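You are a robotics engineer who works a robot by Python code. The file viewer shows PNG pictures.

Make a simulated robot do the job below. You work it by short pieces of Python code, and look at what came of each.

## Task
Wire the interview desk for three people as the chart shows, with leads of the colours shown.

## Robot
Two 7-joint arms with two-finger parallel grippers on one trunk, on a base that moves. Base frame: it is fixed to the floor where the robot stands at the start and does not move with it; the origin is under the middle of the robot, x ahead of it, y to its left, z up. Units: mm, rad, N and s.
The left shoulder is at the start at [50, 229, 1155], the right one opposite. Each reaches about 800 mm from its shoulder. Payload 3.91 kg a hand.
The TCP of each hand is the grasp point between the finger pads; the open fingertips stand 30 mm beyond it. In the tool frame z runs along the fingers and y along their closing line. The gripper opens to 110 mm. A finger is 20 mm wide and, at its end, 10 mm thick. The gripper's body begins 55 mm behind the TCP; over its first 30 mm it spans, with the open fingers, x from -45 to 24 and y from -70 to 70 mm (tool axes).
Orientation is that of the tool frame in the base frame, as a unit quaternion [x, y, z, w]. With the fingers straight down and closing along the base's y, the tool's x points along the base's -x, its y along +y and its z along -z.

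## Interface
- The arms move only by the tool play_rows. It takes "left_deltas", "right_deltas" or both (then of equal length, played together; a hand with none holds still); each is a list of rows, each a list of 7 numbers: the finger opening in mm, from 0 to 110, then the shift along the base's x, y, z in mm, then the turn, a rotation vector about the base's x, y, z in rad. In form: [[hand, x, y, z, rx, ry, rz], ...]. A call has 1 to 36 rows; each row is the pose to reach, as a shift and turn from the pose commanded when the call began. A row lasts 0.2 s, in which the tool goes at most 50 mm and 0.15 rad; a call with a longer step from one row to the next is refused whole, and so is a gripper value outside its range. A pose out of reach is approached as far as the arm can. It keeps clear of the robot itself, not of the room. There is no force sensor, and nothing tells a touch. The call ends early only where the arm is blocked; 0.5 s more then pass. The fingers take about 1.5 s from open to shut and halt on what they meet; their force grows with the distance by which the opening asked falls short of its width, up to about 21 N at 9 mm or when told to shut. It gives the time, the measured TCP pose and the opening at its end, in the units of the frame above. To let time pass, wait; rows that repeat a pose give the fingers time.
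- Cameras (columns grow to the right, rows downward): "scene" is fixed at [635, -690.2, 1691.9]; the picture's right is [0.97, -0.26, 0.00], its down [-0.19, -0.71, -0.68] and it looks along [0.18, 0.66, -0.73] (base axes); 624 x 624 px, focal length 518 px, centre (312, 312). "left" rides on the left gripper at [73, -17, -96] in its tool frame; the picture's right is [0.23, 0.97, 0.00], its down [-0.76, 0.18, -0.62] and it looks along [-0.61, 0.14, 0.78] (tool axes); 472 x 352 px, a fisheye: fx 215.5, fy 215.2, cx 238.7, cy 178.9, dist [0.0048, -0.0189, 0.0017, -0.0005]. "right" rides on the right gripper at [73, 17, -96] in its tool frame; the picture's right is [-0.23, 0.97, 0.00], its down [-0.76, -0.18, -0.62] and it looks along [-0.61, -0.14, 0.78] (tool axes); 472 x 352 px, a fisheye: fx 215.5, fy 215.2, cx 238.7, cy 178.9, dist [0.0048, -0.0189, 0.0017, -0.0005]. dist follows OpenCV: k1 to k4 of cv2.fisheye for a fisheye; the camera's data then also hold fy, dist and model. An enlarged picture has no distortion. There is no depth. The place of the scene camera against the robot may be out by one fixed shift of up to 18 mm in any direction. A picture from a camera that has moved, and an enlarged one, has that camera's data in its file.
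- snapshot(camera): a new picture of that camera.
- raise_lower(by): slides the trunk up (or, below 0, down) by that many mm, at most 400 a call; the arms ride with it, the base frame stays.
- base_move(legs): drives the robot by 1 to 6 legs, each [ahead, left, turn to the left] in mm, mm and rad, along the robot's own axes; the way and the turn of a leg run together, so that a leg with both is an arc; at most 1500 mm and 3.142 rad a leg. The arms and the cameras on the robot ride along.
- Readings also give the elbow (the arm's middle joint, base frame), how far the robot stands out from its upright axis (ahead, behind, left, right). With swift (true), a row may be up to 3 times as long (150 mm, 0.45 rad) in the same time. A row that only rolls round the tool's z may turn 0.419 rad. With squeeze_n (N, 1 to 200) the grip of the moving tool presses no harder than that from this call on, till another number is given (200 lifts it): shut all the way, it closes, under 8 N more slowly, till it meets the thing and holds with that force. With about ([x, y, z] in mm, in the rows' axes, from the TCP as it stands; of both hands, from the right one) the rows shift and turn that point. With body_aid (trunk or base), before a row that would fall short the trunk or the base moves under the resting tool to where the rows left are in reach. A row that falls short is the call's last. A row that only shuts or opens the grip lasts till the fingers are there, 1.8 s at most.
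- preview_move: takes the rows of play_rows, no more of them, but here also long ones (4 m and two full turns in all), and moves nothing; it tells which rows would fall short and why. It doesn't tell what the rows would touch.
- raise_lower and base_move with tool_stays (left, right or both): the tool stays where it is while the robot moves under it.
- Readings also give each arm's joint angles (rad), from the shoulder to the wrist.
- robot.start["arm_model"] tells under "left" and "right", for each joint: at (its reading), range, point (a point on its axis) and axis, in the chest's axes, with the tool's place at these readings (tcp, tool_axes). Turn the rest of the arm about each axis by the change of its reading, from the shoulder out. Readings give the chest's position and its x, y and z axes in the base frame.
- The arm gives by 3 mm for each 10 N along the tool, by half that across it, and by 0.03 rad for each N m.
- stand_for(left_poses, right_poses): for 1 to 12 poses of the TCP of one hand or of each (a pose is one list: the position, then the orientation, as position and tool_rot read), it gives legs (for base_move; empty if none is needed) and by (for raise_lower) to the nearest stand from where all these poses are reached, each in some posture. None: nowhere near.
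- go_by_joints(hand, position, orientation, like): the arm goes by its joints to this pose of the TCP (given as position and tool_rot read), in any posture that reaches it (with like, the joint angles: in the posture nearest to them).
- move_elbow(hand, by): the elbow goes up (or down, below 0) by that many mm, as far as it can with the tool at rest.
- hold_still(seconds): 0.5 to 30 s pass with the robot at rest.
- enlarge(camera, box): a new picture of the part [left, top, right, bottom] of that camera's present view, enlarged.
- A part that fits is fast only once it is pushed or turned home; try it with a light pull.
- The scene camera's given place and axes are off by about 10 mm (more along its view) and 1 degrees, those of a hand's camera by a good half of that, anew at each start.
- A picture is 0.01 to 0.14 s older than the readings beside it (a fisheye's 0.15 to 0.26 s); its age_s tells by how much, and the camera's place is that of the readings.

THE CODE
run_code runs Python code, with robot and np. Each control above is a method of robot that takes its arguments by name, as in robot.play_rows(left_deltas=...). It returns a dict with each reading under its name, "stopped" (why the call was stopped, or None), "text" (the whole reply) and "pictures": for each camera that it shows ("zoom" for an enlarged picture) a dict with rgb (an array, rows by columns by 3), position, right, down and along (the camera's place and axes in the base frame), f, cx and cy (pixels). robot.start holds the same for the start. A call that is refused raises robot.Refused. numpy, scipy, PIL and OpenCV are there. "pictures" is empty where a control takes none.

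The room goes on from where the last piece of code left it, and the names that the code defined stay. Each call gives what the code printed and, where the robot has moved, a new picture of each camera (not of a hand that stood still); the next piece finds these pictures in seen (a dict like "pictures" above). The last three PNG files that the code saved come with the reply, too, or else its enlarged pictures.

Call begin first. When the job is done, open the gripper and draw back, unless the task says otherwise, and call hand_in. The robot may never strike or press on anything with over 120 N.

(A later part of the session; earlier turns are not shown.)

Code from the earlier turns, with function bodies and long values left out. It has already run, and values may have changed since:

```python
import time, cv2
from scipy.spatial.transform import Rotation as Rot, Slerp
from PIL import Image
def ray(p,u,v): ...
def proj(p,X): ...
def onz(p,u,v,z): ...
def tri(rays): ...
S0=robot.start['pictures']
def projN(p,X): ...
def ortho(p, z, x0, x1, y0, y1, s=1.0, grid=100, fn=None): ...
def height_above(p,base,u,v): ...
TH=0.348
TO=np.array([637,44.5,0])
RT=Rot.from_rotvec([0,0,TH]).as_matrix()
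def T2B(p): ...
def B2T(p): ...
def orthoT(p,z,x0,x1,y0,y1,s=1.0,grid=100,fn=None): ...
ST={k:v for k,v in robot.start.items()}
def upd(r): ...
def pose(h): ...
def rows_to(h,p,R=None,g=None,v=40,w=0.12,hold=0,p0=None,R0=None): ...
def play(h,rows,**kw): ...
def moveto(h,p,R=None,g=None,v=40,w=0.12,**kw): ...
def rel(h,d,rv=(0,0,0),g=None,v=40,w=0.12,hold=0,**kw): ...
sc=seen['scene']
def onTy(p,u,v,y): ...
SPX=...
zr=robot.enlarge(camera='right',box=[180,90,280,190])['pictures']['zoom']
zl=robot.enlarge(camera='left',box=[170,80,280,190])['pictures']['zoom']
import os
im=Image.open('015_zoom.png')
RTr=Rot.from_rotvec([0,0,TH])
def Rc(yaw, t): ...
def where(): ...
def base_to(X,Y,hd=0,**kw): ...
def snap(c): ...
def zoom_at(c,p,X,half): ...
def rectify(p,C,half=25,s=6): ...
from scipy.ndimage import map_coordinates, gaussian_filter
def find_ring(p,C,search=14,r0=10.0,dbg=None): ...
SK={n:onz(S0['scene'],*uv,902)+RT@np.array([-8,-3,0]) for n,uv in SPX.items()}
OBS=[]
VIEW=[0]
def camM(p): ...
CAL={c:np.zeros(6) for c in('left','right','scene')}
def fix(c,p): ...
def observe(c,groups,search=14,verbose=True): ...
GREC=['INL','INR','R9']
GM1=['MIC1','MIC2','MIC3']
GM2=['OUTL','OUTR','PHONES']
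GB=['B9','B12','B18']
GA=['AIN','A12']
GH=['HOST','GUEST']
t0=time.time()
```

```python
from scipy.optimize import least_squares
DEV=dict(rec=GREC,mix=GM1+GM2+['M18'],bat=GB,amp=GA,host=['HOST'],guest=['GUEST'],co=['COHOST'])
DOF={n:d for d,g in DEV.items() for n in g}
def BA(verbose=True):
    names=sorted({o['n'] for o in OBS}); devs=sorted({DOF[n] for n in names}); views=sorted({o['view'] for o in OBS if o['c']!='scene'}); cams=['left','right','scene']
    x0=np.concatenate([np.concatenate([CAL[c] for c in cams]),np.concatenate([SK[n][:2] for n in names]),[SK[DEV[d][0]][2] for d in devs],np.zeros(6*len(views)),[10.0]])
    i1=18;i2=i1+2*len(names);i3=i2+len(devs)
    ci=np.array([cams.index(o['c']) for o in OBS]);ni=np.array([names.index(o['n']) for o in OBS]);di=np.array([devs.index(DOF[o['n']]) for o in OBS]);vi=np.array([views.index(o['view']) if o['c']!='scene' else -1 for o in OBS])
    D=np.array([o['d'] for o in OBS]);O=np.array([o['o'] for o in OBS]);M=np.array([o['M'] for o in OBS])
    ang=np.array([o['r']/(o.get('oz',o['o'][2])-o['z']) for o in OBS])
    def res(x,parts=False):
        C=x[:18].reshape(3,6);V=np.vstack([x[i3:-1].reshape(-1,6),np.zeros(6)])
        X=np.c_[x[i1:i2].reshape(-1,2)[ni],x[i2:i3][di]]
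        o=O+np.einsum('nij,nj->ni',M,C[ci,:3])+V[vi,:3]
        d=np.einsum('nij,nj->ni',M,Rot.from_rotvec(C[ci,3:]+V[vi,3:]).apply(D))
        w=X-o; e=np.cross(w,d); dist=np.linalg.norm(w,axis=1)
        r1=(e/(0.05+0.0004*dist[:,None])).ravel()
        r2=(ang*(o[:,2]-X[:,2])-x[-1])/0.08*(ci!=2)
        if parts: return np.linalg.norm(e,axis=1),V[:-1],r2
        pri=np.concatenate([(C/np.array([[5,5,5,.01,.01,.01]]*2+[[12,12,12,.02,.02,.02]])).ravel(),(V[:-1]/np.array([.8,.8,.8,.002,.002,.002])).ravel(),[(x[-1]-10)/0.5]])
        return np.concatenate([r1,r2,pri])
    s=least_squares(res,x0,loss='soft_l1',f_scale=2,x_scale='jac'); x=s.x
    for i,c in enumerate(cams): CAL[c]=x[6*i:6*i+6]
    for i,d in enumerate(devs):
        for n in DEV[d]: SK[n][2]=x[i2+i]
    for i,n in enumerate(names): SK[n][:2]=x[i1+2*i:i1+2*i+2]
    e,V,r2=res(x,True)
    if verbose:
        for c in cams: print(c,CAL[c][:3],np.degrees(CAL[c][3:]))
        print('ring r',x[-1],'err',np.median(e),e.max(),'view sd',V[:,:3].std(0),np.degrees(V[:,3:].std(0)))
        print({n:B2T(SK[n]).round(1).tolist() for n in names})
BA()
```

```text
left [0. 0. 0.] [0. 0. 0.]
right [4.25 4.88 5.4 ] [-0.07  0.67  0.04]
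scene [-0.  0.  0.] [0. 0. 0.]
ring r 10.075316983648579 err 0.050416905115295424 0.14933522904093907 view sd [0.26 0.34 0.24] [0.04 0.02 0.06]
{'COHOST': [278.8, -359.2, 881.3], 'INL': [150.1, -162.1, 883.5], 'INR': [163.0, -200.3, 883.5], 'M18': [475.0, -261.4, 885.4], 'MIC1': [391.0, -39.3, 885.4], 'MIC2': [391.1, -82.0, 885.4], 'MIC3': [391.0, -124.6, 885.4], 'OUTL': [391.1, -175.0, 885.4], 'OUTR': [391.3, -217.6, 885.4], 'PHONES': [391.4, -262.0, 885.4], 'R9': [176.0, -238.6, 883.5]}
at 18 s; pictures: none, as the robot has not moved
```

```python
def go(h,P,R=None,g=None,v=40,w=0.12,check=True,**kw):
    if check:
        rows=rows_to(h,T2B(P),R,g,v,w)
        if len(rows)>36: rows=rows_to(h,T2B(P),R,g,v*len(rows)/35,w*len(rows)/35)
        t=robot.preview_move(**{h+'_deltas':rows})['text']
        if not t.startswith('every row is in reach'):
            raise Exception('preview: '+t)
    r=moveto(h,T2B(P),R,g,v,w,**kw)
    e=np.linalg.norm(pose(h)[0]-T2B(P))
    if r['stopped'] or e>6: print(r['text']); raise Exception('off by %.1f'%e)
    return r
for P,R in [((230,-150,1050),Rc(90,20)),((260,-150,1030),Rc(20,25)),((300,-150,1000),Rc(0,40)),((150,-200,980),Rc(0,40)),((300,-170,1150),Rc(-20,35))]:
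    go('right',P,R); robot.hold_still(seconds=0.5)
    observe('right',[GREC,GM1,GM2,['COHOST'],['M18'],GB,GA,GH],search=10)
BA(); where()
Image.fromarray(np.zeros((8,8,3),np.uint8)).save('x.png')
```

```text
right 6 {'INL': ((151.2, -161.6), 10.01), 'INR': ((164.2, -199.5), 9.99), 'MIC1': ((391.0, -38.5), 10.16), 'MIC2': ((391.1, -81.2), 10.15), 'MIC3': ((391.2, -123.9), 10.13), 'OUTL': ((391.4, -174.4), 10.12), 'M18': ((475.5, -260.6), 10.07)}
right 7 {'MIC1': ((393.5, -38.1), 10.17), 'MIC2': ((393.6, -80.8), 10.17), 'MIC3': ((393.8, -123.5), 10.15), 'OUTL': ((394.0, -174.0), 10.15), 'OUTR': ((394.2, -216.6), 10.13), 'PHONES': ((394.4, -261.1), 10.14), 'COHOST': ((282.9, -356.1), 9.9), 'M18': ((478.9, -260.9), 10.17)}
right 8 {'MIC1': ((395.4, -40.9), 10.2), 'MIC2': ((395.6, -83.7), 10.21), 'MIC3': ((395.9, -126.5), 10.22), 'OUTL': ((396.2, -177.4), 10.22), 'OUTR': ((396.5, -220.3), 10.23), 'PHONES': ((396.7, -265.2), 10.23), 'COHOST': ((284.4, -360.7), 10.0), 'M18': ((482.3, -265.1), 10.29)}
right 9 {'INL': ((151.6, -164.6), 9.94), 'INR': ((164.4, -202.3), 9.94), 'R9': ((177.1, -240.1), 9.94), 'MIC1': ((393.1, -40.5), 10.21), 'MIC2': ((393.2, -83.2), 10.2), 'MIC3': ((393.4, -125.9), 10.2), 'COHOST': ((279.1, -359.8), 9.95)}
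right 10 {'MIC1': ((395.0, -42.5), 10.19), 'MIC2': ((395.3, -85.2), 10.19), 'MIC3': ((395.5, -128.0), 10.21), 'OUTL': ((395.8, -178.8), 10.2), 'OUTR': ((396.0, -221.7), 10.22), 'PHONES': ((396.2, -266.6), 10.22), 'COHOST': ((283.6, -364.1), 10.09), 'M18': ((481.4, -266.5), 10.27)}
left [0. 0. 0.] [0. 0. 0.]
right [3.5  4.82 1.06] [-0.58  0.66  0.22]
scene [0. 0. 0.] [ 0.  0. -0.]
ring r 10.110178877039527 err 0.046693375774536826 0.21783299649429075 view sd [0.88 0.54 0.65] [0.06 0.05 0.05]
{'COHOST': [280.8, -363.5, 879.2], 'INL': [150.0, -162.5, 883.2], 'INR': [163.1, -201.3, 883.2], 'M18': [478.9, -263.9, 887.0], 'MIC1': [393.3, -39.0, 887.0], 'MIC2': [393.4, -82.0, 887.0], 'MIC3': [393.5, -125.1, 887.0], 'OUTL': [393.7, -176.1, 887.0], 'OUTR': [393.8, -219.1, 887.0], 'PHONES': [393.9, -264.1, 887.0], 'R9': [176.1, -240.0, 883.2]}
left T [ 127.   111.4 1260.6] z [-0.  0. -1.] x [-1.    0.01  0.  ] g 110.1 elb [  13.  372. 1367.] q [ 2.05  0.78 -1.51  1.91 -1.11  1.82 -1.95]
right T [ 300.7 -167.  1149.2] z [ 0.54 -0.19 -0.82] x [ 0.77 -0.28  0.57] g 109.8 elb [  79. -408. 1266.] q [ 1.6   0.44 -1.45  1.68 -2.14  1.67  1.5 ]
base T [-252.  -59.] hd -0.2 chest z 1257.7 t 29.3
at 30 s; pictures: scene, right, x.png
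```

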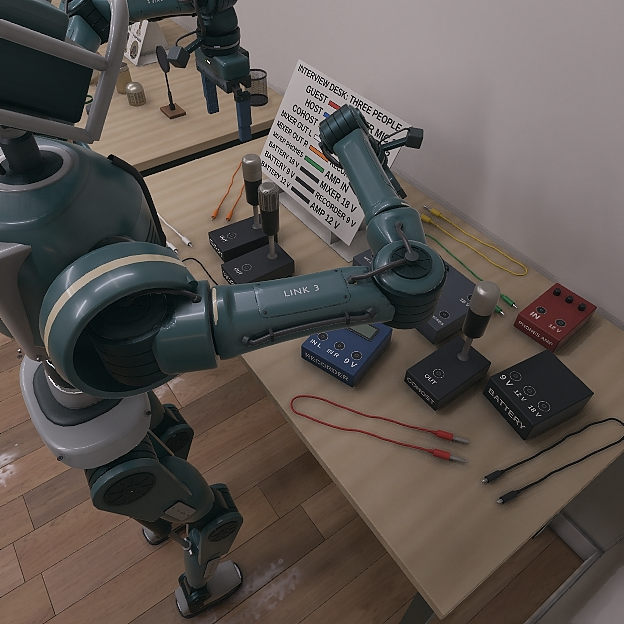

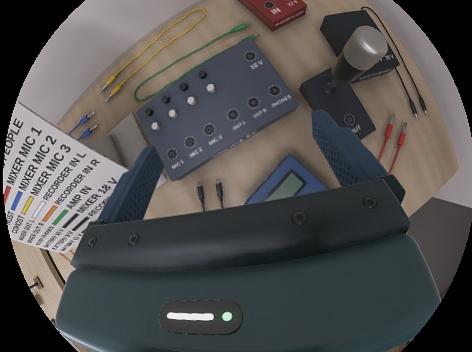

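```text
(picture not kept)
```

```python
for n in GB+GA: SK[n]=onz(S0['scene'],*SPX[n],884)+RT@np.array([-12,-12,0])
for n in GH: SK[n]=onz(S0['scene'],*SPX[n],879)+RT@np.array([-12,-12,0])
print({n:B2T(onz(S0['scene'],*SPX[n],SK[n][2]))-B2T(SK[n]) for n in ['INL','MIC1','PHONES','COHOST']})
go('right',(300,-200,1200),Rc(-10,30))
for P,R in [((380,-430,1200),Rc(0,35)),((330,-530,1120),Rc(0,35))]:
    go('right',P,R); robot.hold_still(seconds=0.5)
    observe('right',[GREC,GM1,GM2,['COHOST'],['M18'],GB,GA],search=16)
pR1=fix('right',snap('right'))
BA(); where()
Image.fromarray(np.zeros((8,8,3),np.uint8)).save('x.png')
```

```text
{'INL': array([ 6.23, 17.  , -0.  ]), 'MIC1': array([ 6.53, 19.21,  0.  ]), 'PHONES': array([ 5.06, 17.37,  0.  ]), 'COHOST': array([ 5.44, 16.78,  0.  ])}
right 11 {'MIC1': ((393.9, -37.8), 10.26), 'MIC2': ((394.0, -80.8), 10.27), 'PHONES': ((394.3, -263.4), 10.26), 'M18': ((479.5, -263.2), 10.26), 'B9': ((384.6, -458.4), 10.56), 'B12': ((379.4, -496.3), 10.56), 'B18': ((374.1, -534.2), 10.56), 'AIN': ((578.0, -371.4), 10.19), 'A12': ((582.1, -418.1), 10.19)}
right 12 {'MIC1': ((394.2, -38.7), 10.28), 'MIC2': ((394.3, -81.7), 10.26), 'M18': ((479.7, -263.8), 10.23), 'B9': ((386.6, -455.0), 10.6), 'B12': ((381.3, -493.1), 10.61), 'B18': ((376.0, -531.2), 10.61), 'AIN': ((577.1, -372.9), 10.16), 'A12': ((581.1, -419.5), 10.17)}
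left [0. 0. 0.] [0. 0. 0.]
right [3.68 4.89 0.91] [-0.58  0.64  0.2 ]
scene [ 0. -0.  0.] [-0. -0.  0.]
ring r 10.132868587439667 err 0.04885435204095687 0.23371337975942058 view sd [0.81 0.52 0.72] [0.06 0.05 0.05]
{'A12': [582.1, -418.4, 882.3], 'AIN': [578.0, -371.6, 882.3], 'B12': [379.0, -495.1, 898.2], 'B18': [374.0, -531.6, 898.2], 'B9': [384.1, -458.6, 898.2], 'COHOST': [280.8, -363.7, 879.1], 'INL': [149.9, -162.5, 883.1], 'INR': [163.0, -201.3, 883.1], 'M18': [479.0, -263.9, 887.1], 'MIC1': [393.4, -38.8, 887.1], 'MIC2': [393.5, -81.9, 887.1], 'MIC3': [393.6, -125.0, 887.1], 'OUTL': [393.8, -176.1, 887.1], 'OUTR': [393.9, -219.1, 887.1], 'PHONES': [394.0, -264.2, 887.1], 'R9': [176.0, -240.1, 883.1]}
left T [ 126.9  111.5 1260.6] z [-0.  0. -1.] x [-1.    0.01  0.  ] g 110.1 elb [   5.  375. 1367.] q [ 2.04  0.79 -1.52  1.92 -1.12  1.81 -1.94]
right T [ 327.7 -530.3 1120.5] z [ 0.58  0.   -0.82] x [ 0.82 -0.    0.58] g 109.8 elb [ -78. -570. 1247.] q [ 1.4   1.2  -1.29  1.43 -1.78  1.08  0.23]
base T [-252.  -59.] hd -0.2 chest z 1263.0 t 34.4
at 35 s; pictures: scene, right, x.png
```

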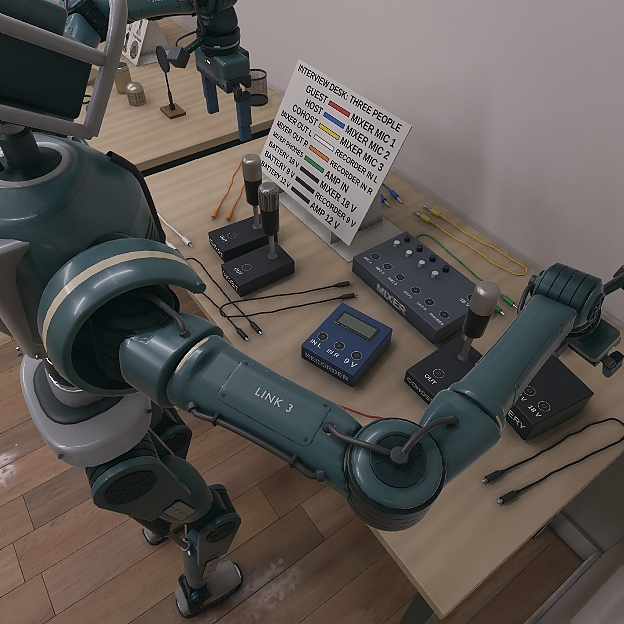

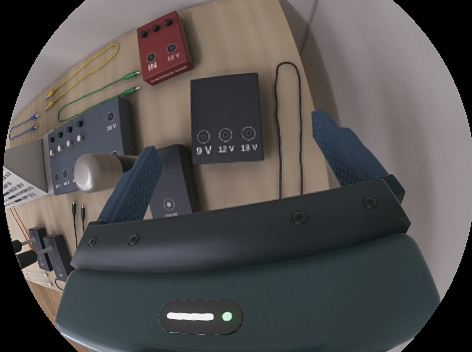

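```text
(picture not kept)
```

```python
for n in GH: SK[n]=onz(S0['scene'],*SPX[n],879)+RT@np.array([-6,-17,0])
# first guess of scene offset
CAL['scene'][:3]=camM(S0['scene']).T@(RT@np.array([-6,-18,0]))
observe('scene',[GREC,GM1,GM2,GH],search=10)
go('right',(150,-480,1150),Rc(0,20))
go('right',(-50,-480,1050),Rc(0,10))
observe('scene',[['COHOST'],GB,GA],search=10)
BA()
sc=fix('scene',snap('scene'))
z=fix('scene',robot.enlarge(camera='scene',box=[424,424,624,624])['pictures']['zoom'])
where()
```

```text
scene 13 {'INL': ((150.1, -163.7), 10.23), 'INR': ((163.0, -202.8), 10.21), 'R9': ((176.0, -241.8), 10.21), 'MIC1': ((393.5, -38.2), 10.26), 'MIC2': ((393.4, -81.6), 10.24), 'MIC3': ((393.3, -124.9), 10.23), 'OUTL': ((393.1, -176.3), 10.23), 'OUTR': ((393.0, -219.5), 10.22), 'PHONES': ((392.9, -264.7), 10.21), 'HOST': ((130.1, 110.3), 10.31), 'GUEST': ((158.6, 232.5), 10.31)}
scene 14 {'COHOST': ((280.1, -364.5), 10.18), 'B9': ((381.1, -459.5), 10.14), 'B12': ((375.9, -496.0), 10.13), 'B18': ((370.7, -532.5), 10.13), 'AIN': ((574.7, -371.8), 10.15), 'A12': ((578.4, -418.5), 10.15)}
left [0. 0. 0.] [0. 0. 0.]
right [3.66 4.88 1.08] [-0.58  0.65  0.17]
scene [ -4.5    1.85 -13.08] [-0.59  0.49 -0.14]
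ring r 10.129342523420473 err 0.05118173626582123 0.2482699717379114 view sd [0.79 0.51 0.72] [0.07 0.05 0.05]
{'A12': [582.2, -418.2, 882.0], 'AIN': [578.1, -371.4, 882.0], 'B12': [379.1, -495.0, 897.6], 'B18': [374.0, -531.5, 897.6], 'B9': [384.1, -458.4, 897.6], 'COHOST': [280.9, -363.5, 879.3], 'GUEST': [139.4, 188.7, 914.4], 'HOST': [290.8, 440.2, 540.2], 'INL': [150.0, -162.5, 883.0], 'INR': [163.1, -201.3, 883.0], 'M18': [478.9, -263.8, 887.1], 'MIC1': [393.3, -38.8, 887.1], 'MIC2': [393.4, -81.9, 887.1], 'MIC3': [393.5, -125.0, 887.1], 'OUTL': [393.7, -176.0, 887.1], 'OUTR': [393.8, -219.0, 887.1], 'PHONES': [394.0, -264.1, 887.1], 'R9': [176.2, -240.1, 883.0]}
left T [ 127.2  111.4 1260.6] z [-0.  0. -1.] x [-1.    0.01  0.  ] g 110.1 elb [   5.  375. 1367.] q [ 2.05  0.79 -1.52  1.92 -1.11  1.81 -1.95]
right T [ -49.6 -482.7 1046.1] z [ 0.17  0.   -0.99] x [ 0.99 -0.    0.17] g 109.8 elb [-368. -549. 1293.] q [ 1.37  2.19 -1.58  2.49 -1.7   1.21  0.31]
base T [-252.  -59.] hd -0.2 chest z 1261.8 t 38.7
at 39 s; pictures: scene, right, 139_zoom.png, 140_zoom.png, 142_zoom.png
```

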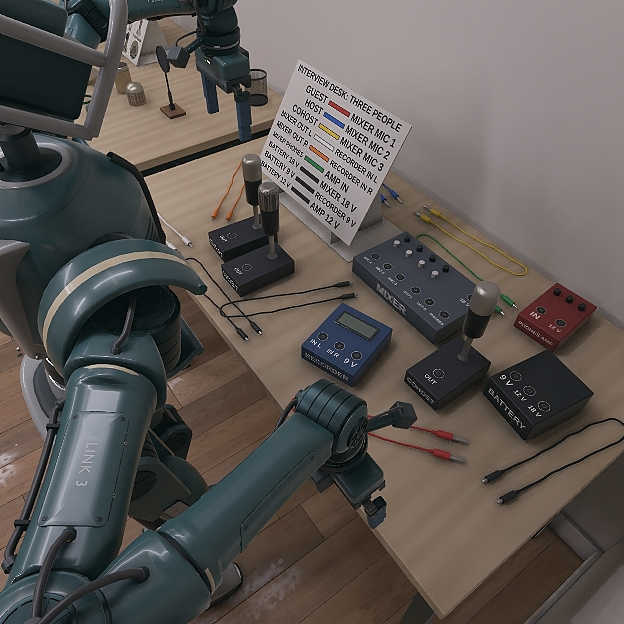

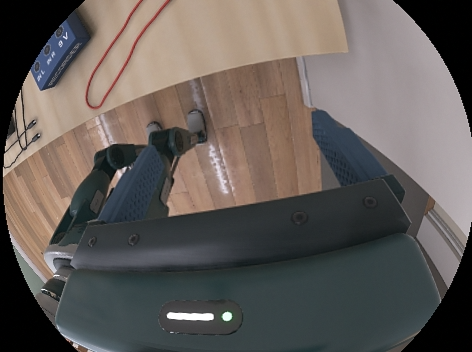

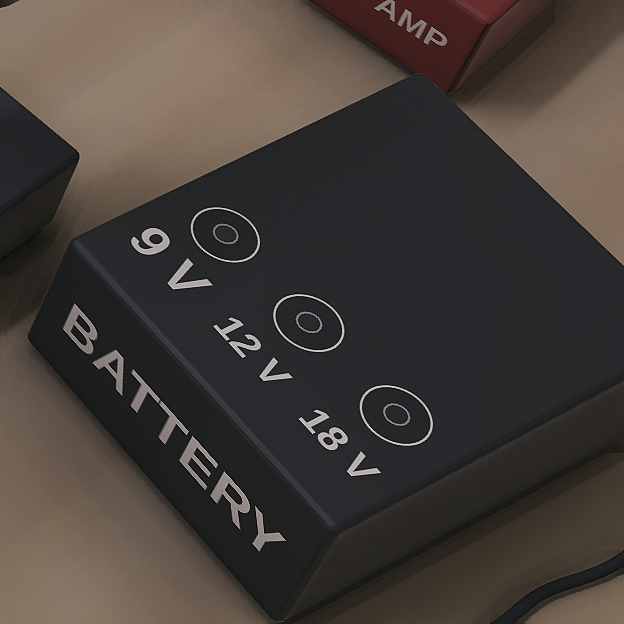

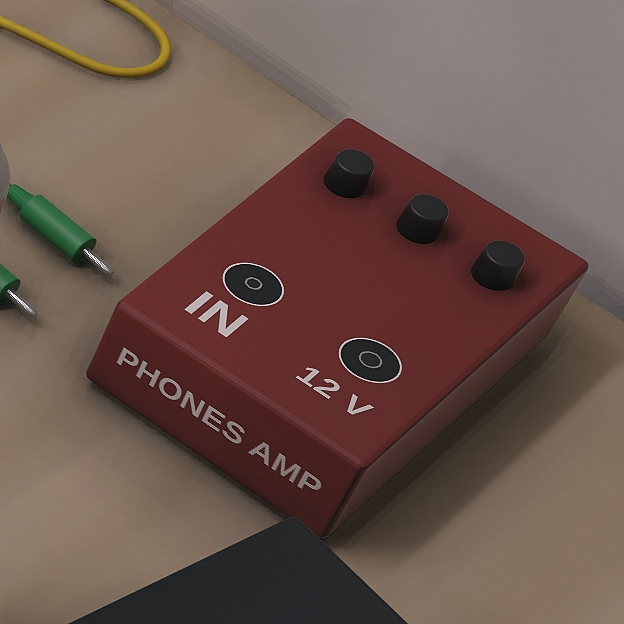

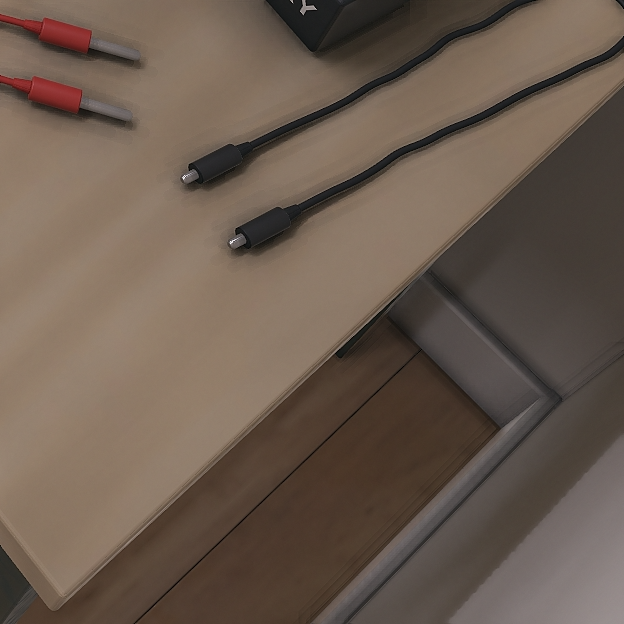

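```python
print('wall floor',B2T(onz(z,497,427,0)),B2T(onz(z,315,620,0)))
for n in GH: SK[n]=onz(sc,*SPX[n],879.3)
print({n:B2T(SK[n]) for n in GH})
for P,R in [((127,111,1250),Rc(180,0)),((150,0,1200),Rc(140,15)),((180,-100,1150),Rc(90,20)),((220,-100,1100),Rc(20,30)),((120,-120,1000),Rc(0,40)),((60,60,1200),Rc(0,30)),((20,140,1130),Rc(0,25))]:
    go('left',P,R); robot.hold_still(seconds=0.5)
    observe('left',[GREC,GM1,GM2,['COHOST'],GH],search=14)
BA(); where()
Image.fromarray(np.zeros((8,8,3),np.uint8)).save('x.png')
```

```text
wall floor [ 727.5  -775.47    0.  ] [ 444.75 -781.15    0.  ]
{'HOST': array([129.14, 107.79, 879.3 ]), 'GUEST': array([156.87, 227.58, 879.3 ])}
left 15 {'INL': ((145.8, -170.5), 10.42), 'INR': ((159.1, -210.1), 10.43), 'R9': ((172.3, -249.7), 10.42), 'MIC1': ((394.9, -45.5), 10.49), 'PHONES': ((395.0, -275.7), 10.51), 'COHOST': ((278.8, -376.4), 10.4), 'HOST': ((125.3, 104.7), 10.42), 'GUEST': ((154.3, 227.1), 10.41)}
left 16 {'INL': ((147.6, -167.6), 10.47), 'INR': ((161.0, -207.4), 10.48), 'R9': ((174.4, -247.3), 10.48), 'HOST': ((125.9, 108.2), 10.41), 'GUEST': ((154.7, 230.7), 10.4)}
Traceback (most recent call last):
  File "code15", line 6, in <module>
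    go('left',P,R); robot.hold_still(seconds=0.5)
    ~~^^^^^^^^^^^^
  File "code12", line 8, in go
    raise Exception('preview: '+t)
Exception: preview: left hand would fall short: row 6, 7, 8 (row 6: joint 6, 7 at its end (1 is at the shoulder); short by 14.0 mm and 0.105 rad; another posture of the arm reaches the last pose; with body_aid the robot looks for a place from which the rows are in reach)
at 42 s; pictures: scene, left, 152_zoom.png, 157_zoom.png, 158_zoom.png
```

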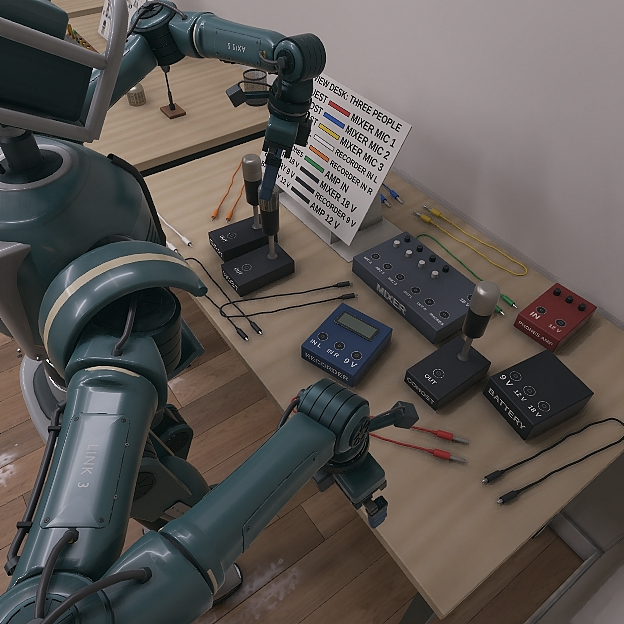

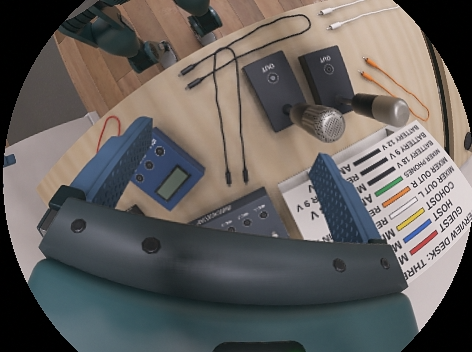

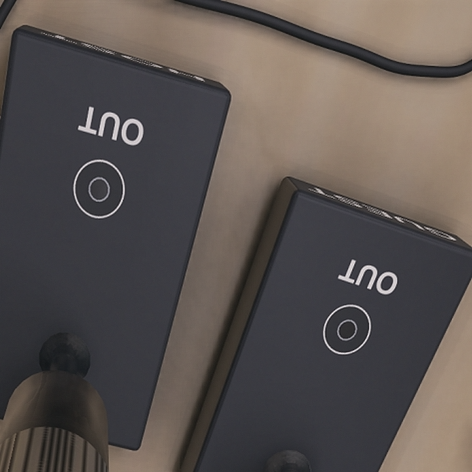

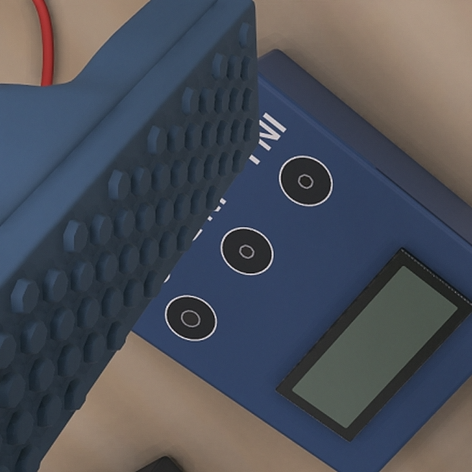

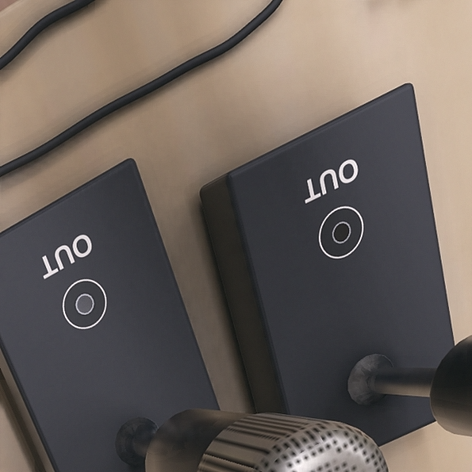

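```python
for P,R in [((150,-60,1200),Rc(200,10)),((180,-80,1160),Rc(270,25)),((220,-100,1130),Rc(-30,30)),((120,-120,1030),Rc(-20,40)),((40,-80,1130),Rc(-10,30)),((60,60,1200),Rc(0,30)),((0,140,1130),Rc(0,25))]:
    go('left',P,R); robot.hold_still(seconds=0.5)
    observe('left',[GREC,GM1,GM2,['COHOST'],GH],search=14)
    where()
BA()
Image.fromarray(np.zeros((8,8,3),np.uint8)).save('x.png')
```

```text
left 17 {'INL': ((149.5, -169.6), 10.45), 'INR': ((162.8, -209.3), 10.45), 'R9': ((176.1, -249.1), 10.45), 'MIC2': ((399.4, -87.7), 10.51), 'MIC3': ((399.5, -131.9), 10.52), 'COHOST': ((283.4, -376.2), 10.5), 'HOST': ((128.6, 106.3), 10.41)}
left T [ 150.4  -57.8 1198. ] z [-0.17 -0.07 -0.98] x [-0.92 -0.34  0.18] g 110.1 elb [  77.  238. 1377.] q [ 1.97  0.29 -1.68  1.58 -1.01  1.56 -1.5 ]
right T [ -49.8 -482.7 1046.4] z [ 0.17  0.   -0.99] x [ 0.99 -0.    0.17] g 109.8 elb [-369. -549. 1291.] q [ 1.38  2.19 -1.57  2.49 -1.68  1.22  0.31]
base T [-252.  -59.] hd -0.2 chest z 1259.7 t 44.1
left 18 {'INL': ((152.2, -166.3), 10.47), 'INR': ((165.6, -206.1), 10.47), 'R9': ((179.0, -245.9), 10.47), 'MIC2': ((402.8, -83.9), 10.55), 'MIC3': ((402.8, -128.2), 10.55), 'OUTL': ((402.9, -180.7), 10.54), 'OUTR': ((402.9, -224.9), 10.53), 'PHONES': ((402.9, -271.1), 10.53)}
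left T [ 182.1  -81.  1159.3] z [-0.01 -0.42 -0.91] x [-0.   -0.91  0.42] g 110.1 elb [  65.  276. 1369.] q [ 1.99  0.41 -1.86  1.72 -1.04  1.01 -0.4 ]
right T [ -49.7 -482.8 1046.4] z [ 0.17  0.   -0.99] x [ 0.99 -0.    0.17] g 109.8 elb [-369. -552. 1293.] q [ 1.38  2.19 -1.57  2.49 -1.68  1.22  0.31]
base T [-252.  -59.] hd -0.2 chest z 1257.8 t 47.2
left 19 {'INL': ((148.9, -162.8), 10.54), 'INR': ((162.3, -202.9), 10.53), 'R9': ((175.8, -242.8), 10.52), 'MIC1': ((399.9, -35.7), 10.57), 'MIC2': ((399.9, -80.1), 10.56), 'MIC3': ((399.9, -124.5), 10.55), 'OUTL': ((400.0, -177.0), 10.54), 'OUTR': ((400.0, -221.3), 10.53), 'PHONES': ((400.0, -267.6), 10.52), 'COHOST': ((283.4, -369.4), 10.49)}
left T [ 220.   -99.1 1129.7] z [ 0.43 -0.25 -0.87] x [ 0.75 -0.43  0.5 ] g 110.1 elb [  42.  188. 1451.] q [ 2.28  0.11 -2.23  1.82 -1.46  0.66  1.13]
right T [ -49.7 -482.7 1046.3] z [ 0.17  0.   -0.99] x [ 0.99 -0.    0.17] g 109.8 elb [-369. -548. 1292.] q [ 1.38  2.19 -1.58  2.49 -1.69  1.22  0.31]
base T [-252.  -59.] hd -0.2 chest z 1259.5 t 49.9
left 20 {'INL': ((152.4, -162.2), 10.55), 'INR': ((165.9, -202.3), 10.53), 'R9': ((179.3, -242.3), 10.52), 'MIC1': ((404.7, -34.4), 10.59), 'MIC2': ((404.6, -79.0), 10.58), 'MIC3': ((404.5, -123.5), 10.57), 'PHONES': ((404.2, -267.0), 10.54), 'COHOST': ((287.1, -369.0), 10.49)}
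left T [ 118.4 -122.2 1033.5] z [ 0.61 -0.22 -0.76] x [ 0.72 -0.27  0.64] g 110.1 elb [  65.  112. 1407.] q [ 2.1  -0.14 -2.23  2.12 -2.25  0.99  2.24]
right T [ -49.8 -482.7 1046.4] z [ 0.17  0.   -0.99] x [ 0.99 -0.    0.17] g 109.8 elb [-369. -548. 1292.] q [ 1.38  2.19 -1.58  2.49 -1.69  1.22  0.31]
base T [-252.  -59.] hd -0.2 chest z 1259.7 t 51.9
left 21 {'INL': ((152.6, -163.1), 10.45), 'INR': ((165.9, -202.8), 10.44), 'R9': ((179.3, -242.4), 10.43), 'COHOST': ((286.2, -367.8), 10.41), 'HOST': ((131.4, 114.1), 10.49), 'GUEST': ((160.4, 237.8), 10.51)}
left T [  40.9  -77.3 1126.9] z [ 0.49 -0.08 -0.87] x [ 0.86 -0.15  0.5 ] g 110.1 elb [  17.  163. 1478.] q [ 2.38  0.04 -1.92  2.33 -1.64  1.06  2.12]
right T [ -49.8 -482.7 1046.4] z [ 0.17  0.   -0.99] x [ 0.99 -0.    0.17] g 109.8 elb [-369. -548. 1292.] q [ 1.38  2.19 -1.57  2.49 -1.68  1.22  0.31]
base T [-252.  -59.] hd -0.2 chest z 1259.3 t 53.6
t: 55.3
left_position: [674.0, 112.4, 1198.1]
left_tool_rot: [0.953, 0.162, 0.253, -0.045]
left_grip_width: 110.1
left_joint angles: [2.574, 0.595, -1.97, 2.512, -1.417, 1.192, 1.805]
left_elbow: [477.2, 337.1, 1481.1]
left hand out of reach, approached as far as the arm can: row 4 (row 4: joint 4 at its end (1 is at the shoulder); short by 10.0 mm and 0.017 rad)
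right_position: [755.1, -426.7, 1046.1]
right_tool_rot: [0.981, 0.172, 0.083, -0.016]
right_grip_width: 109.8
right_joint angles: [1.375, 2.192, -1.573, 2.489, -1.682, 1.222, 0.311]
right_elbow: [479.0, -599.0, 1291.0]
left joints allow a turn about the tool's z of: [4.712, -1.222]
trunk travel left (down, up): [-479.0, 24.0]
robot x, y, heading: [419.9, -96.7, 0.344]
stands out: [339.0, 295.0, 454.0, 550.0]
chest position: [418.6, -96.4, 1258.4]
chest axes: [[0.9429, 0.3331, -0.0001], [-0.3331, 0.9429, 0.0006], [0.0003, -0.0006, 1.0]]
Traceback (most recent call last):
  File "code16", line 3, in <module>
    go('left',P,R); robot.hold_still(seconds=0.5)
    ~~^^^^^^^^^^^^
  File "code12", line 11, in go
    if r['stopped'] or e>6: print(r['text']); raise Exception('off by %.1f'%e)
                                              ^^^^^^^^^^^^^^^^^^^^^^^^^^^^^^^^
Exception: off by 9.2
at 55 s; pictures: scene, left, 198_zoom.png, 199_zoom.png, 200_zoom.png
```

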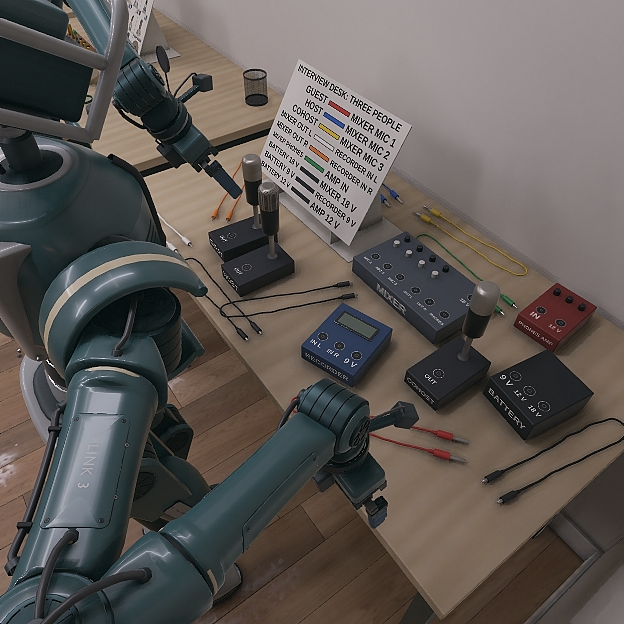

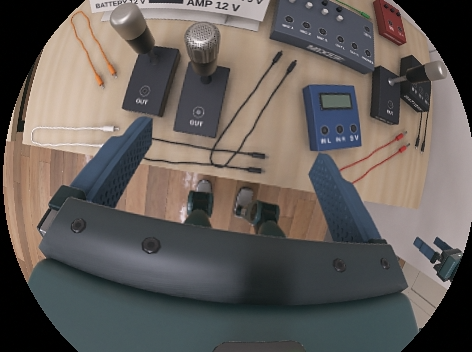

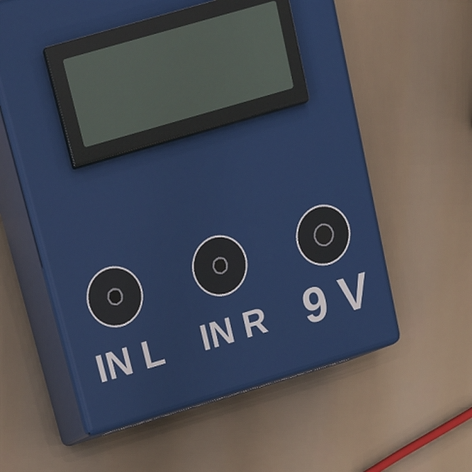

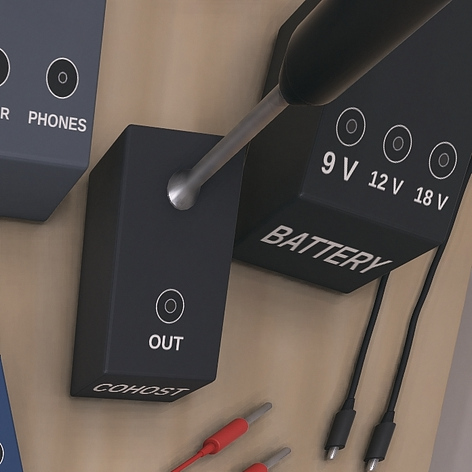

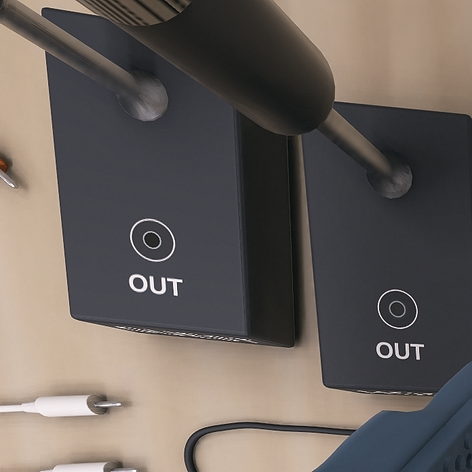

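```python
observe('left',[GREC,GM1,GM2,['COHOST'],GH],search=14)
KF={c:np.zeros(2) for c in CAL}
def undist(D,k):
    # k[0]: scale of the angle, k[1]: scale of tan(angle)
    r=np.hypot(D[...,0],D[...,1])+1e-12; th=np.arctan2(r,D[...,2]); th=th*(1+k[...,0]); th=np.arctan(np.tan(th)*(1+k[...,1]))
    return np.stack([D[...,0]/r*np.sin(th),D[...,1]/r*np.sin(th),np.cos(th)],-1)
def BA(verbose=True,sk=(0.03,0.03)):
    names=sorted({o['n'] for o in OBS}); devs=sorted({DOF[n] for n in names}); views=sorted({o['view'] for o in OBS if o['c']!='scene'}); cams=['left','right','scene']
    x0=np.concatenate([np.concatenate([CAL[c] for c in cams]),np.concatenate([SK[n][:2] for n in names]),[SK[DEV[d][0]][2] for d in devs],np.zeros(6*len(views)),np.zeros(6)])
    i1=18;i2=i1+2*len(names);i3=i2+len(devs)
    ci=np.array([cams.index(o['c']) for o in OBS]);ni=np.array([names.index(o['n']) for o in OBS]);di=np.array([devs.index(DOF[o['n']]) for o in OBS]);vi=np.array([views.index(o['view']) if o['c']!='scene' else -1 for o in OBS])
    D=np.array([o['d'] for o in OBS]);O=np.array([o['o'] for o in OBS]);M=np.array([o['M'] for o in OBS])
    def res(x,parts=False):
        C=x[:18].reshape(3,6);V=np.vstack([x[i3:-6].reshape(-1,6),np.zeros(6)]);K=x[-6:].reshape(3,2)
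        X=np.c_[x[i1:i2].reshape(-1,2)[ni],x[i2:i3][di]]
        o=O+np.einsum('nij,nj->ni',M,C[ci,:3])+V[vi,:3]
        d=np.einsum('nij,nj->ni',M,Rot.from_rotvec(C[ci,3:]+V[vi,3:]).apply(undist(D,K[ci])))
        w=X-o; e=np.cross(w,d); dist=np.linalg.norm(w,axis=1)
        r1=(e/(0.02+0.0002*dist[:,None])).ravel()
        if parts: return np.linalg.norm(e,axis=1),V[:-1],K
        pri=np.concatenate([(C/np.array([[5,5,5,.01,.01,.01]]*2+[[12,12,12,.02,.02,.02]])).ravel(),(V[:-1]/np.array([.7,.7,.7,.002,.002,.002])).ravel(),(K/np.array(sk)).ravel()])
        return np.concatenate([r1,pri])
    s=least_squares(res,x0,loss='soft_l1',f_scale=2,x_scale='jac'); x=s.x
    e,V,K=res(x,True)
    for i,c in enumerate(cams): CAL[c]=x[6*i:6*i+6]; KF[c]=K[i].copy()
    for i,d in enumerate(devs):
        for n in DEV[d]: SK[n][2]=x[i2+i]
    for i,n in enumerate(names): SK[n][:2]=x[i1+2*i:i1+2*i+2]
    if verbose:
        for c in cams: print(c,CAL[c][:3],np.degrees(CAL[c][3:]),KF[c]*100)
        print('cost',s.cost,'err',np.median(e),e.max(),'view sd',V[:,:3].std(0),np.degrees(V[:,3:].std(0)))
        print({n:B2T(SK[n]).round(1).tolist() for n in names})
BA(sk=(1e-5,1e-5));BA(sk=(0.03,1e-5));BA(sk=(1e-5,0.03));BA()
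Image.fromarray(np.zeros((8,8,3),np.uint8)).save('x.png')
```

```text
left 22 {'INL': ((151.9, -164.0), 10.38), 'INR': ((165.1, -203.3), 10.36), 'R9': ((178.3, -242.6), 10.36), 'MIC1': ((400.4, -38.8), 10.44), 'MIC2': ((400.3, -82.6), 10.43), 'MIC3': ((400.1, -126.3), 10.42), 'OUTL': ((400.0, -178.0), 10.45), 'OUTR': ((399.8, -221.5), 10.42), 'PHONES': ((399.7, -267.1), 10.41), 'COHOST': ((284.3, -367.1), 10.33), 'HOST': ((131.1, 111.3), 10.45), 'GUEST': ((160.2, 234.6), 10.49)}
left [0.07 0.25 9.78] [0.12 0.25 0.  ] [-0.  0.]
right [3.23 5.57 0.71] [-0.51  0.71  0.17] [0. 0.]
scene [ -4.68   3.5  -12.01] [-0.49  0.51 -0.19] [-0. -0.]
cost 41.5187128515172 err 0.026433159346020405 0.1628412290937565 view sd [0.69 0.48 0.64] [0.06 0.06 0.05]
{'A12': [582.3, -417.7, 882.4], 'AIN': [578.1, -370.9, 882.4], 'B12': [378.8, -494.7, 898.3], 'B18': [373.7, -531.3, 898.3], 'B9': [383.8, -458.1, 898.3], 'COHOST': [280.8, -363.3, 880.4], 'GUEST': [157.0, 226.7, 880.7], 'HOST': [128.9, 106.7, 881.0], 'INL': [150.1, -162.8, 883.6], 'INR': [163.2, -201.6, 883.6], 'M18': [478.4, -263.7, 888.4], 'MIC1': [392.8, -39.4, 888.4], 'MIC2': [392.9, -82.3, 888.4], 'MIC3': [393.1, -125.2, 888.4], 'OUTL': [393.3, -176.1, 888.4], 'OUTR': [393.4, -219.0, 888.4], 'PHONES': [393.5, -264.0, 888.4], 'R9': [176.2, -240.4, 883.6]}
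left [0.09 0.35 9.53] [0.14 0.25 0.  ] [-0.09  0.  ]
right [3.22 5.55 0.79] [-0.51  0.71  0.17] [-0.  0.]
scene [ -4.86   3.33 -14.04] [-0.49  0.52 -0.19] [-0.2 -0. ]
cost 41.075378322463585 err 0.02672636922822815 0.14491745627894886 view sd [0.69 0.49 0.64] [0.06 0.06 0.05]
{'A12': [582.2, -417.6, 882.4], 'AIN': [578.1, -370.8, 882.4], 'B12': [378.8, -494.6, 898.3], 'B18': [373.8, -531.2, 898.3], 'B9': [383.8, -458.0, 898.3], 'COHOST': [280.8, -363.2, 880.4], 'GUEST': [157.1, 226.7, 880.6], 'HOST': [129.0, 106.6, 880.9], 'INL': [150.1, -162.9, 883.7], 'INR': [163.2, -201.6, 883.7], 'M18': [478.3, -263.7, 888.4], 'MIC1': [392.8, -39.4, 888.4], 'MIC2': [392.9, -82.3, 888.4], 'MIC3': [393.0, -125.3, 888.4], 'OUTL': [393.2, -176.1, 888.4], 'OUTR': [393.4, -219.0, 888.4], 'PHONES': [393.5, -263.9, 888.4], 'R9': [176.3, -240.4, 883.7]}
left [ 0.09  0.32 10.02] [ 0.13  0.25 -0.  ] [-0.    0.06]
right [3.22 5.58 0.87] [-0.5   0.71  0.17] [0.   0.07]
scene [ -4.81   3.57 -14.33] [-0.48  0.52 -0.19] [ 0.   -0.21]
cost 41.14539172141902 err 0.02555625943461446 0.15752872552966093 view sd [0.67 0.48 0.64] [0.06 0.06 0.05]
{'A12': [582.4, -417.8, 882.4], 'AIN': [578.2, -370.9, 882.4], 'B12': [378.8, -494.8, 898.3], 'B18': [373.8, -531.4, 898.3], 'B9': [383.9, -458.1, 898.3], 'COHOST': [280.8, -363.3, 880.4], 'GUEST': [157.0, 226.8, 880.6], 'HOST': [128.9, 106.7, 880.9], 'INL': [150.1, -162.8, 883.6], 'INR': [163.2, -201.6, 883.6], 'M18': [478.4, -263.7, 888.4], 'MIC1': [392.8, -39.4, 888.4], 'MIC2': [392.9, -82.3, 888.4], 'MIC3': [393.1, -125.2, 888.4], 'OUTL': [393.3, -176.1, 888.4], 'OUTR': [393.4, -219.0, 888.4], 'PHONES': [393.5, -264.0, 888.4], 'R9': [176.3, -240.4, 883.6]}
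left [0.14 0.52 9.87] [ 0.16  0.25 -0.  ] [-0.11  0.13]
right [3.2  5.59 0.91] [-0.5   0.71  0.16] [-0.01  0.07]
scene [ -4.61   3.48 -13.65] [-0.49  0.51 -0.19] [ 0.09 -0.27]
cost 40.68099795227024 err 0.026010997184092763 0.1386565439991922 view sd [0.67 0.49 0.64] [0.06 0.06 0.05]
{'A12': [582.3, -417.7, 882.4], 'AIN': [578.1, -370.8, 882.4], 'B12': [378.8, -494.7, 898.4], 'B18': [373.8, -531.3, 898.4], 'B9': [383.8, -458.1, 898.4], 'COHOST': [280.8, -363.3, 880.4], 'GUEST': [157.0, 226.7, 880.5], 'HOST': [128.9, 106.7, 880.9], 'INL': [150.1, -162.9, 883.7], 'INR': [163.2, -201.6, 883.7], 'M18': [478.4, -263.7, 888.4], 'MIC1': [392.8, -39.4, 888.4], 'MIC2': [392.9, -82.3, 888.4], 'MIC3': [393.0, -125.2, 888.4], 'OUTL': [393.2, -176.1, 888.4], 'OUTR': [393.4, -219.0, 888.4], 'PHONES': [393.5, -263.9, 888.4], 'R9': [176.3, -240.4, 883.7]}
at 55 s; pictures: x.png
```

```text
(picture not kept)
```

```python
BA(False,sk=(1e-5,1e-5))
def Z(c,box): return fix(c,robot.enlarge(camera=c,box=[int(b) for b in box])['pictures']['zoom'])
def save(im,fn): Image.fromarray(im).save(fn)
def ZX(c,P,mm=40,p=None):
    # enlarged picture round table point P covering +-mm
    if p is None: p=fix(c,snap(c))
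    X=T2B(P); u,v=proj(p,X); H,W=p['rgb'].shape[:2]
    half=int(min(max(mm*p['f']/np.linalg.norm(X-p['position']),12),H/2)); u=int(round(np.clip(u,half,W-half)));v=int(round(np.clip(v,half,H-half)))
    return Z(c,[u-half,v-half,u+half,v+half])
sc=fix('scene',snap('scene'))
a=ZX('scene',(60,-40,853),50); b=ZX('left',(60,-40,853),50)
save(np.hstack([a['rgb'],cv2.copyMakeBorder(b['rgb'],0,152,0,0,0)]),'a.png')
s0=fix('scene',S0['scene'])
orthoT(s0,853,-30,770,-700,700,0.9,fn='map.png')
```

```text
at 55 s; pictures: a.png, map.png
```

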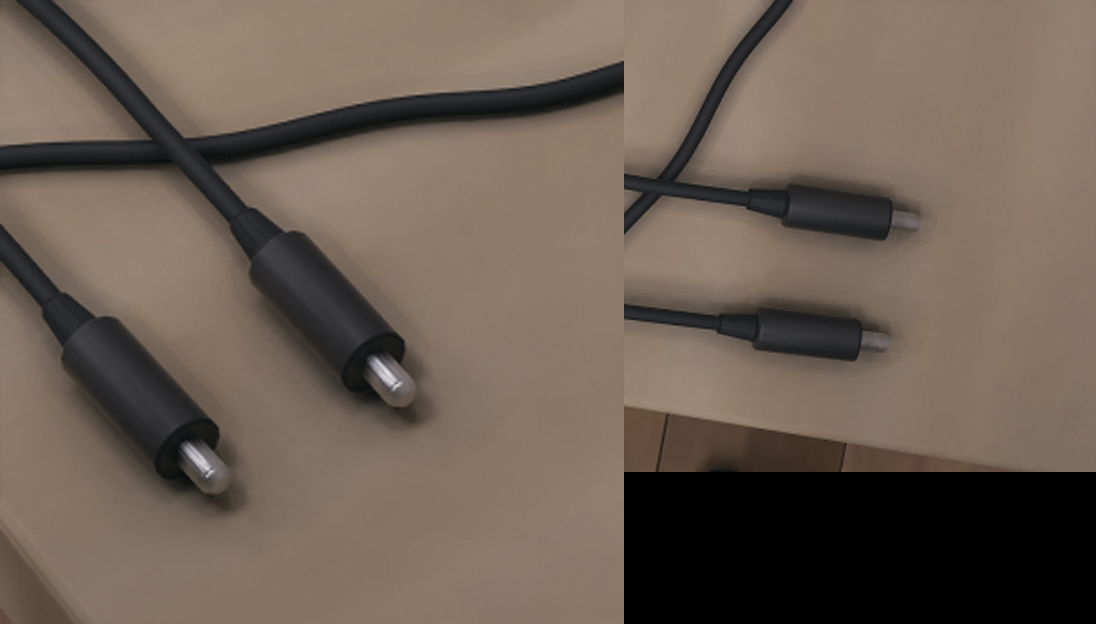

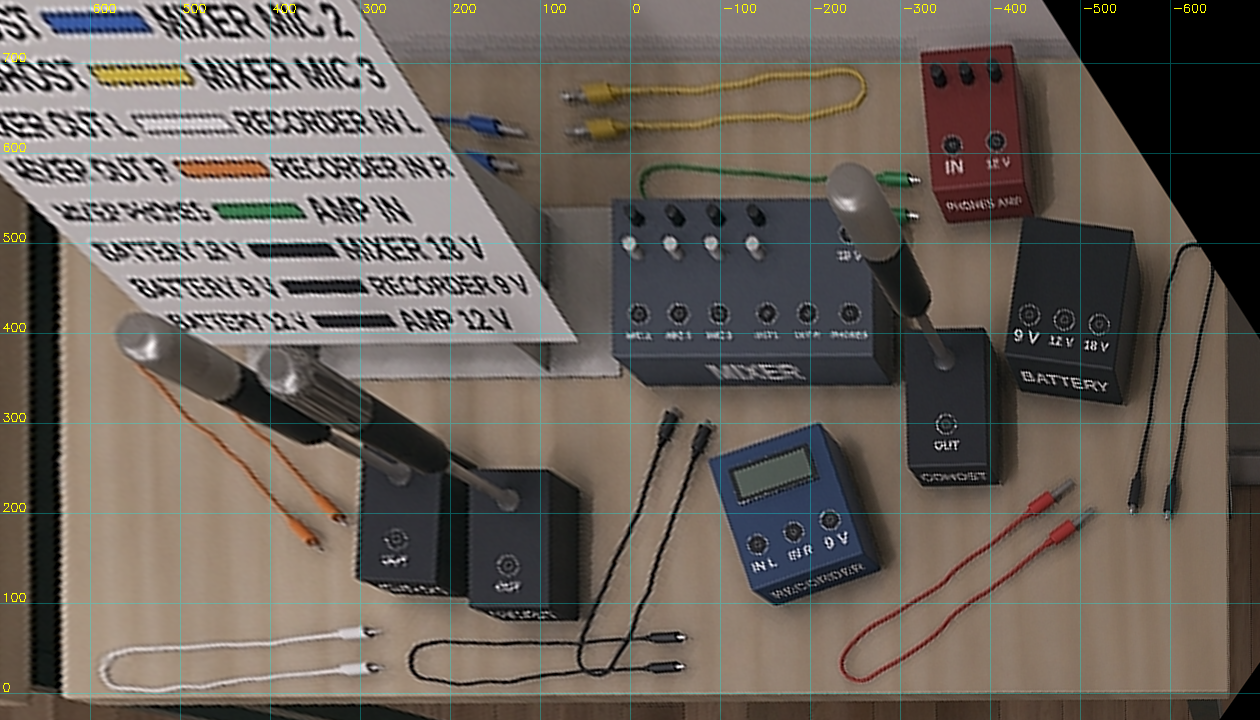

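```python
for ua,ub in [((402,392),(289,222)),((216,479),(261,342))]:
    X,e=tri([ray(a,*ua),ray(b,*ub)]); print(B2T(X),e)
AM=robot.start['arm_model']
def fk(h,q):
    m=AM[h]; P=np.array(m['point'],float);A=np.array(m['axis'],float); A/=np.linalg.norm(A,axis=1)[:,None]
    R=np.eye(3);t=np.zeros(3); pts=[];axs=[]
    for i in range(7):
        p=R@P[i]+t; ax=R@A[i]; pts.append(p);axs.append(ax)
        d=q[i]-m['at'][i]; K=np.array([[0,-ax[2],ax[1]],[ax[2],0,-ax[0]],[-ax[1],ax[0],0]]); Ri=np.eye(3)+np.sin(d)*K+(1-np.cos(d))*K@K
        R=Ri@R; t=Ri@(t-p)+p
    return R@np.array(m['tcp'])+t,R@np.array(m['tool_axes']).T,np.array(pts),np.array(axs)
for h in('left','right'):
    p,R,pts,_=fk(h,ST[h+'_joint angles']); C=np.array(ST['chest axes']).T
    print(h,C@p+ST['chest position']-pose(h)[0],np.degrees((Rot.from_matrix(C@R)*pose(h)[1].inv()).as_rotvec()),C@pts[3]+ST['chest position']-ST[h+'_elbow'])
go('left',(130,-60,1150),Rc(0,40))
go('left',(130,-60,1100),Rc(0,50),g=30)
go('right',(50,-430,1100),Rc(60,40))
go('right',(50,-330,1100),Rc(80,80))
where()
```

```text
[ 66.61 -56.45 844.22] [0.01043383686192449, 0.010433836862167676]
[ 33.47 -55.44 844.77] [0.13509959392067358, 0.1350995939207572]
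left [-1.6  -0.8  -0.97] [ 0.03 -0.05  0.07] [ 1.07 -1.63 -1.48]
right [ 0.45  0.04 -0.78] [-0.12  0.06 -0.14] [-0.97  1.01 -1.02]
left T [ 132.5  -58.8 1098.1] z [ 0.77 -0.   -0.64] x [ 0.64 -0.    0.77] g 30.0 elb [  41.  128. 1450.] q [ 2.28 -0.08 -2.19  2.25 -2.1   1.23  2.48]
right T [  51.6 -328.8 1101.8] z [ 0.17  0.97 -0.17] x [0.03 0.17 0.98] g 109.8 elb [-252. -595. 1234.] q [ 1.79  1.78 -2.19  2.09 -0.26  1.02 -1.85]
base T [-252.  -59.] hd -0.2 chest z 1259.1 t 61.9
at 62 s; pictures: scene, right, left
```

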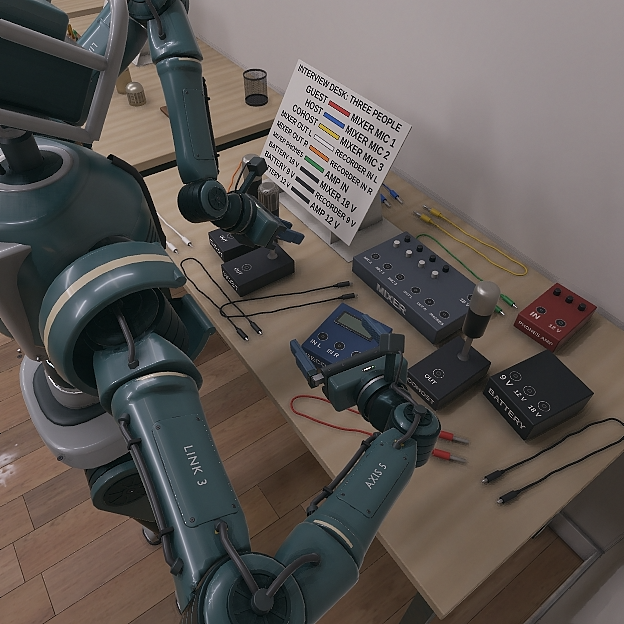

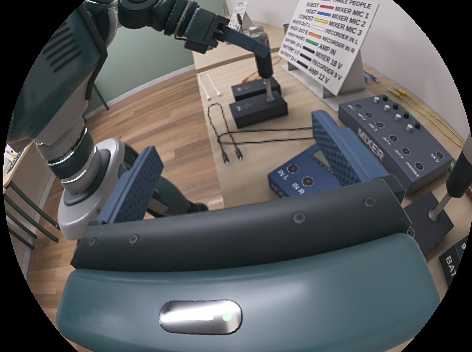

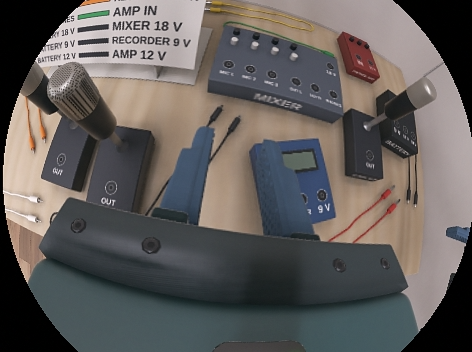

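```python
go('right',(50,-330,1140),Rc(80,105))
robot.hold_still(seconds=0.5)
pr=fix('right',snap('right'))
def toolview(p,h,yplane,x0,x1,z0,z1,s=3,grid=20):
    # picture on the tool's x-z plane: right=+z, up=+x
    P,R=pose(h); M=R.as_matrix()
    zs=z0+np.arange(int((z1-z0)*s))/s; xs=x1-np.arange(int((x1-x0)*s))/s
    X=P+xs[:,None,None]*M[:,0]+zs[None,:,None]*M[:,2]+yplane*M[:,1]
    uv=projN(p,X).astype(np.float32); im=cv2.remap(np.ascontiguousarray(p['rgb']),uv[...,0],uv[...,1],cv2.INTER_CUBIC); ov=im.copy()
    for x in np.arange(np.ceil(x0/grid)*grid,x1,grid):
        v=int(round((x1-x)*s)); cv2.line(ov,(0,v),(im.shape[1],v),(0,255,255),1); 
        for i in(im,ov): cv2.putText(i,str(int(x)),(2,v-2),0,0.4,(255,255,0),1)
    for z in np.arange(np.ceil(z0/grid)*grid,z1,grid):
        u=int(round((z-z0)*s)); cv2.line(ov,(u,0),(u,im.shape[0]),(0,255,255),1)
        for i in(im,ov): cv2.putText(i,str(int(z)),(u+2,12),0,0.4,(255,255,0),1)
    return cv2.addWeighted(im,0.75,ov,0.25,0)
zz=ZX('right',B2T(pose('left')[0]+pose('left')[1].apply([10,0,-90])),150)
save(toolview(zz,'left',0,-90,130,-260,50),'a.png')
zz2=ZX('right',B2T(pose('left')[0]),50)
save(toolview(zz2,'left',15,-30,30,-60,45,s=6,grid=10),'b.png')
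# body profile on the plane through the robot's middle
def sideview(p,Y,x0,x1,z0,z1,s=1,grid=50):
    xs=x0+np.arange(int((x1-x0)*s))/s; zs=z1-np.arange(int((z1-z0)*s))/s
    X=TO+xs[None,:,None]*RT[:,0]+Y*RT[:,1]+zs[:,None,None]*np.array([0,0,1.])
    uv=projN(p,X).astype(np.float32); im=cv2.remap(np.ascontiguousarray(p['rgb']),uv[...,0],uv[...,1],cv2.INTER_CUBIC); ov=im.copy()
    for z in np.arange(np.ceil(z0/grid)*grid,z1,grid):
        v=int(round((z1-z)*s)); cv2.line(ov,(0,v),(im.shape[1],v),(0,255,255),1); 
        for i in(im,ov): cv2.putText(i,str(int(z)),(2,v-2),0,0.4,(255,255,0),1)
    for x in np.arange(np.ceil(x0/grid)*grid,x1,grid):
        u=int(round((x-x0)*s)); cv2.line(ov,(u,0),(u,im.shape[0]),(0,255,255),1)
        for i in(im,ov): cv2.putText(i,str(int(x)),(u+2,12),0,0.4,(255,255,0),1)
    return cv2.addWeighted(im,0.75,ov,0.25,0)
save(sideview(pr,-60,-450,600,600,1400,0.8),'c.png')
```

```text
at 64 s; pictures: scene, right, a.png, b.png, c.png
```

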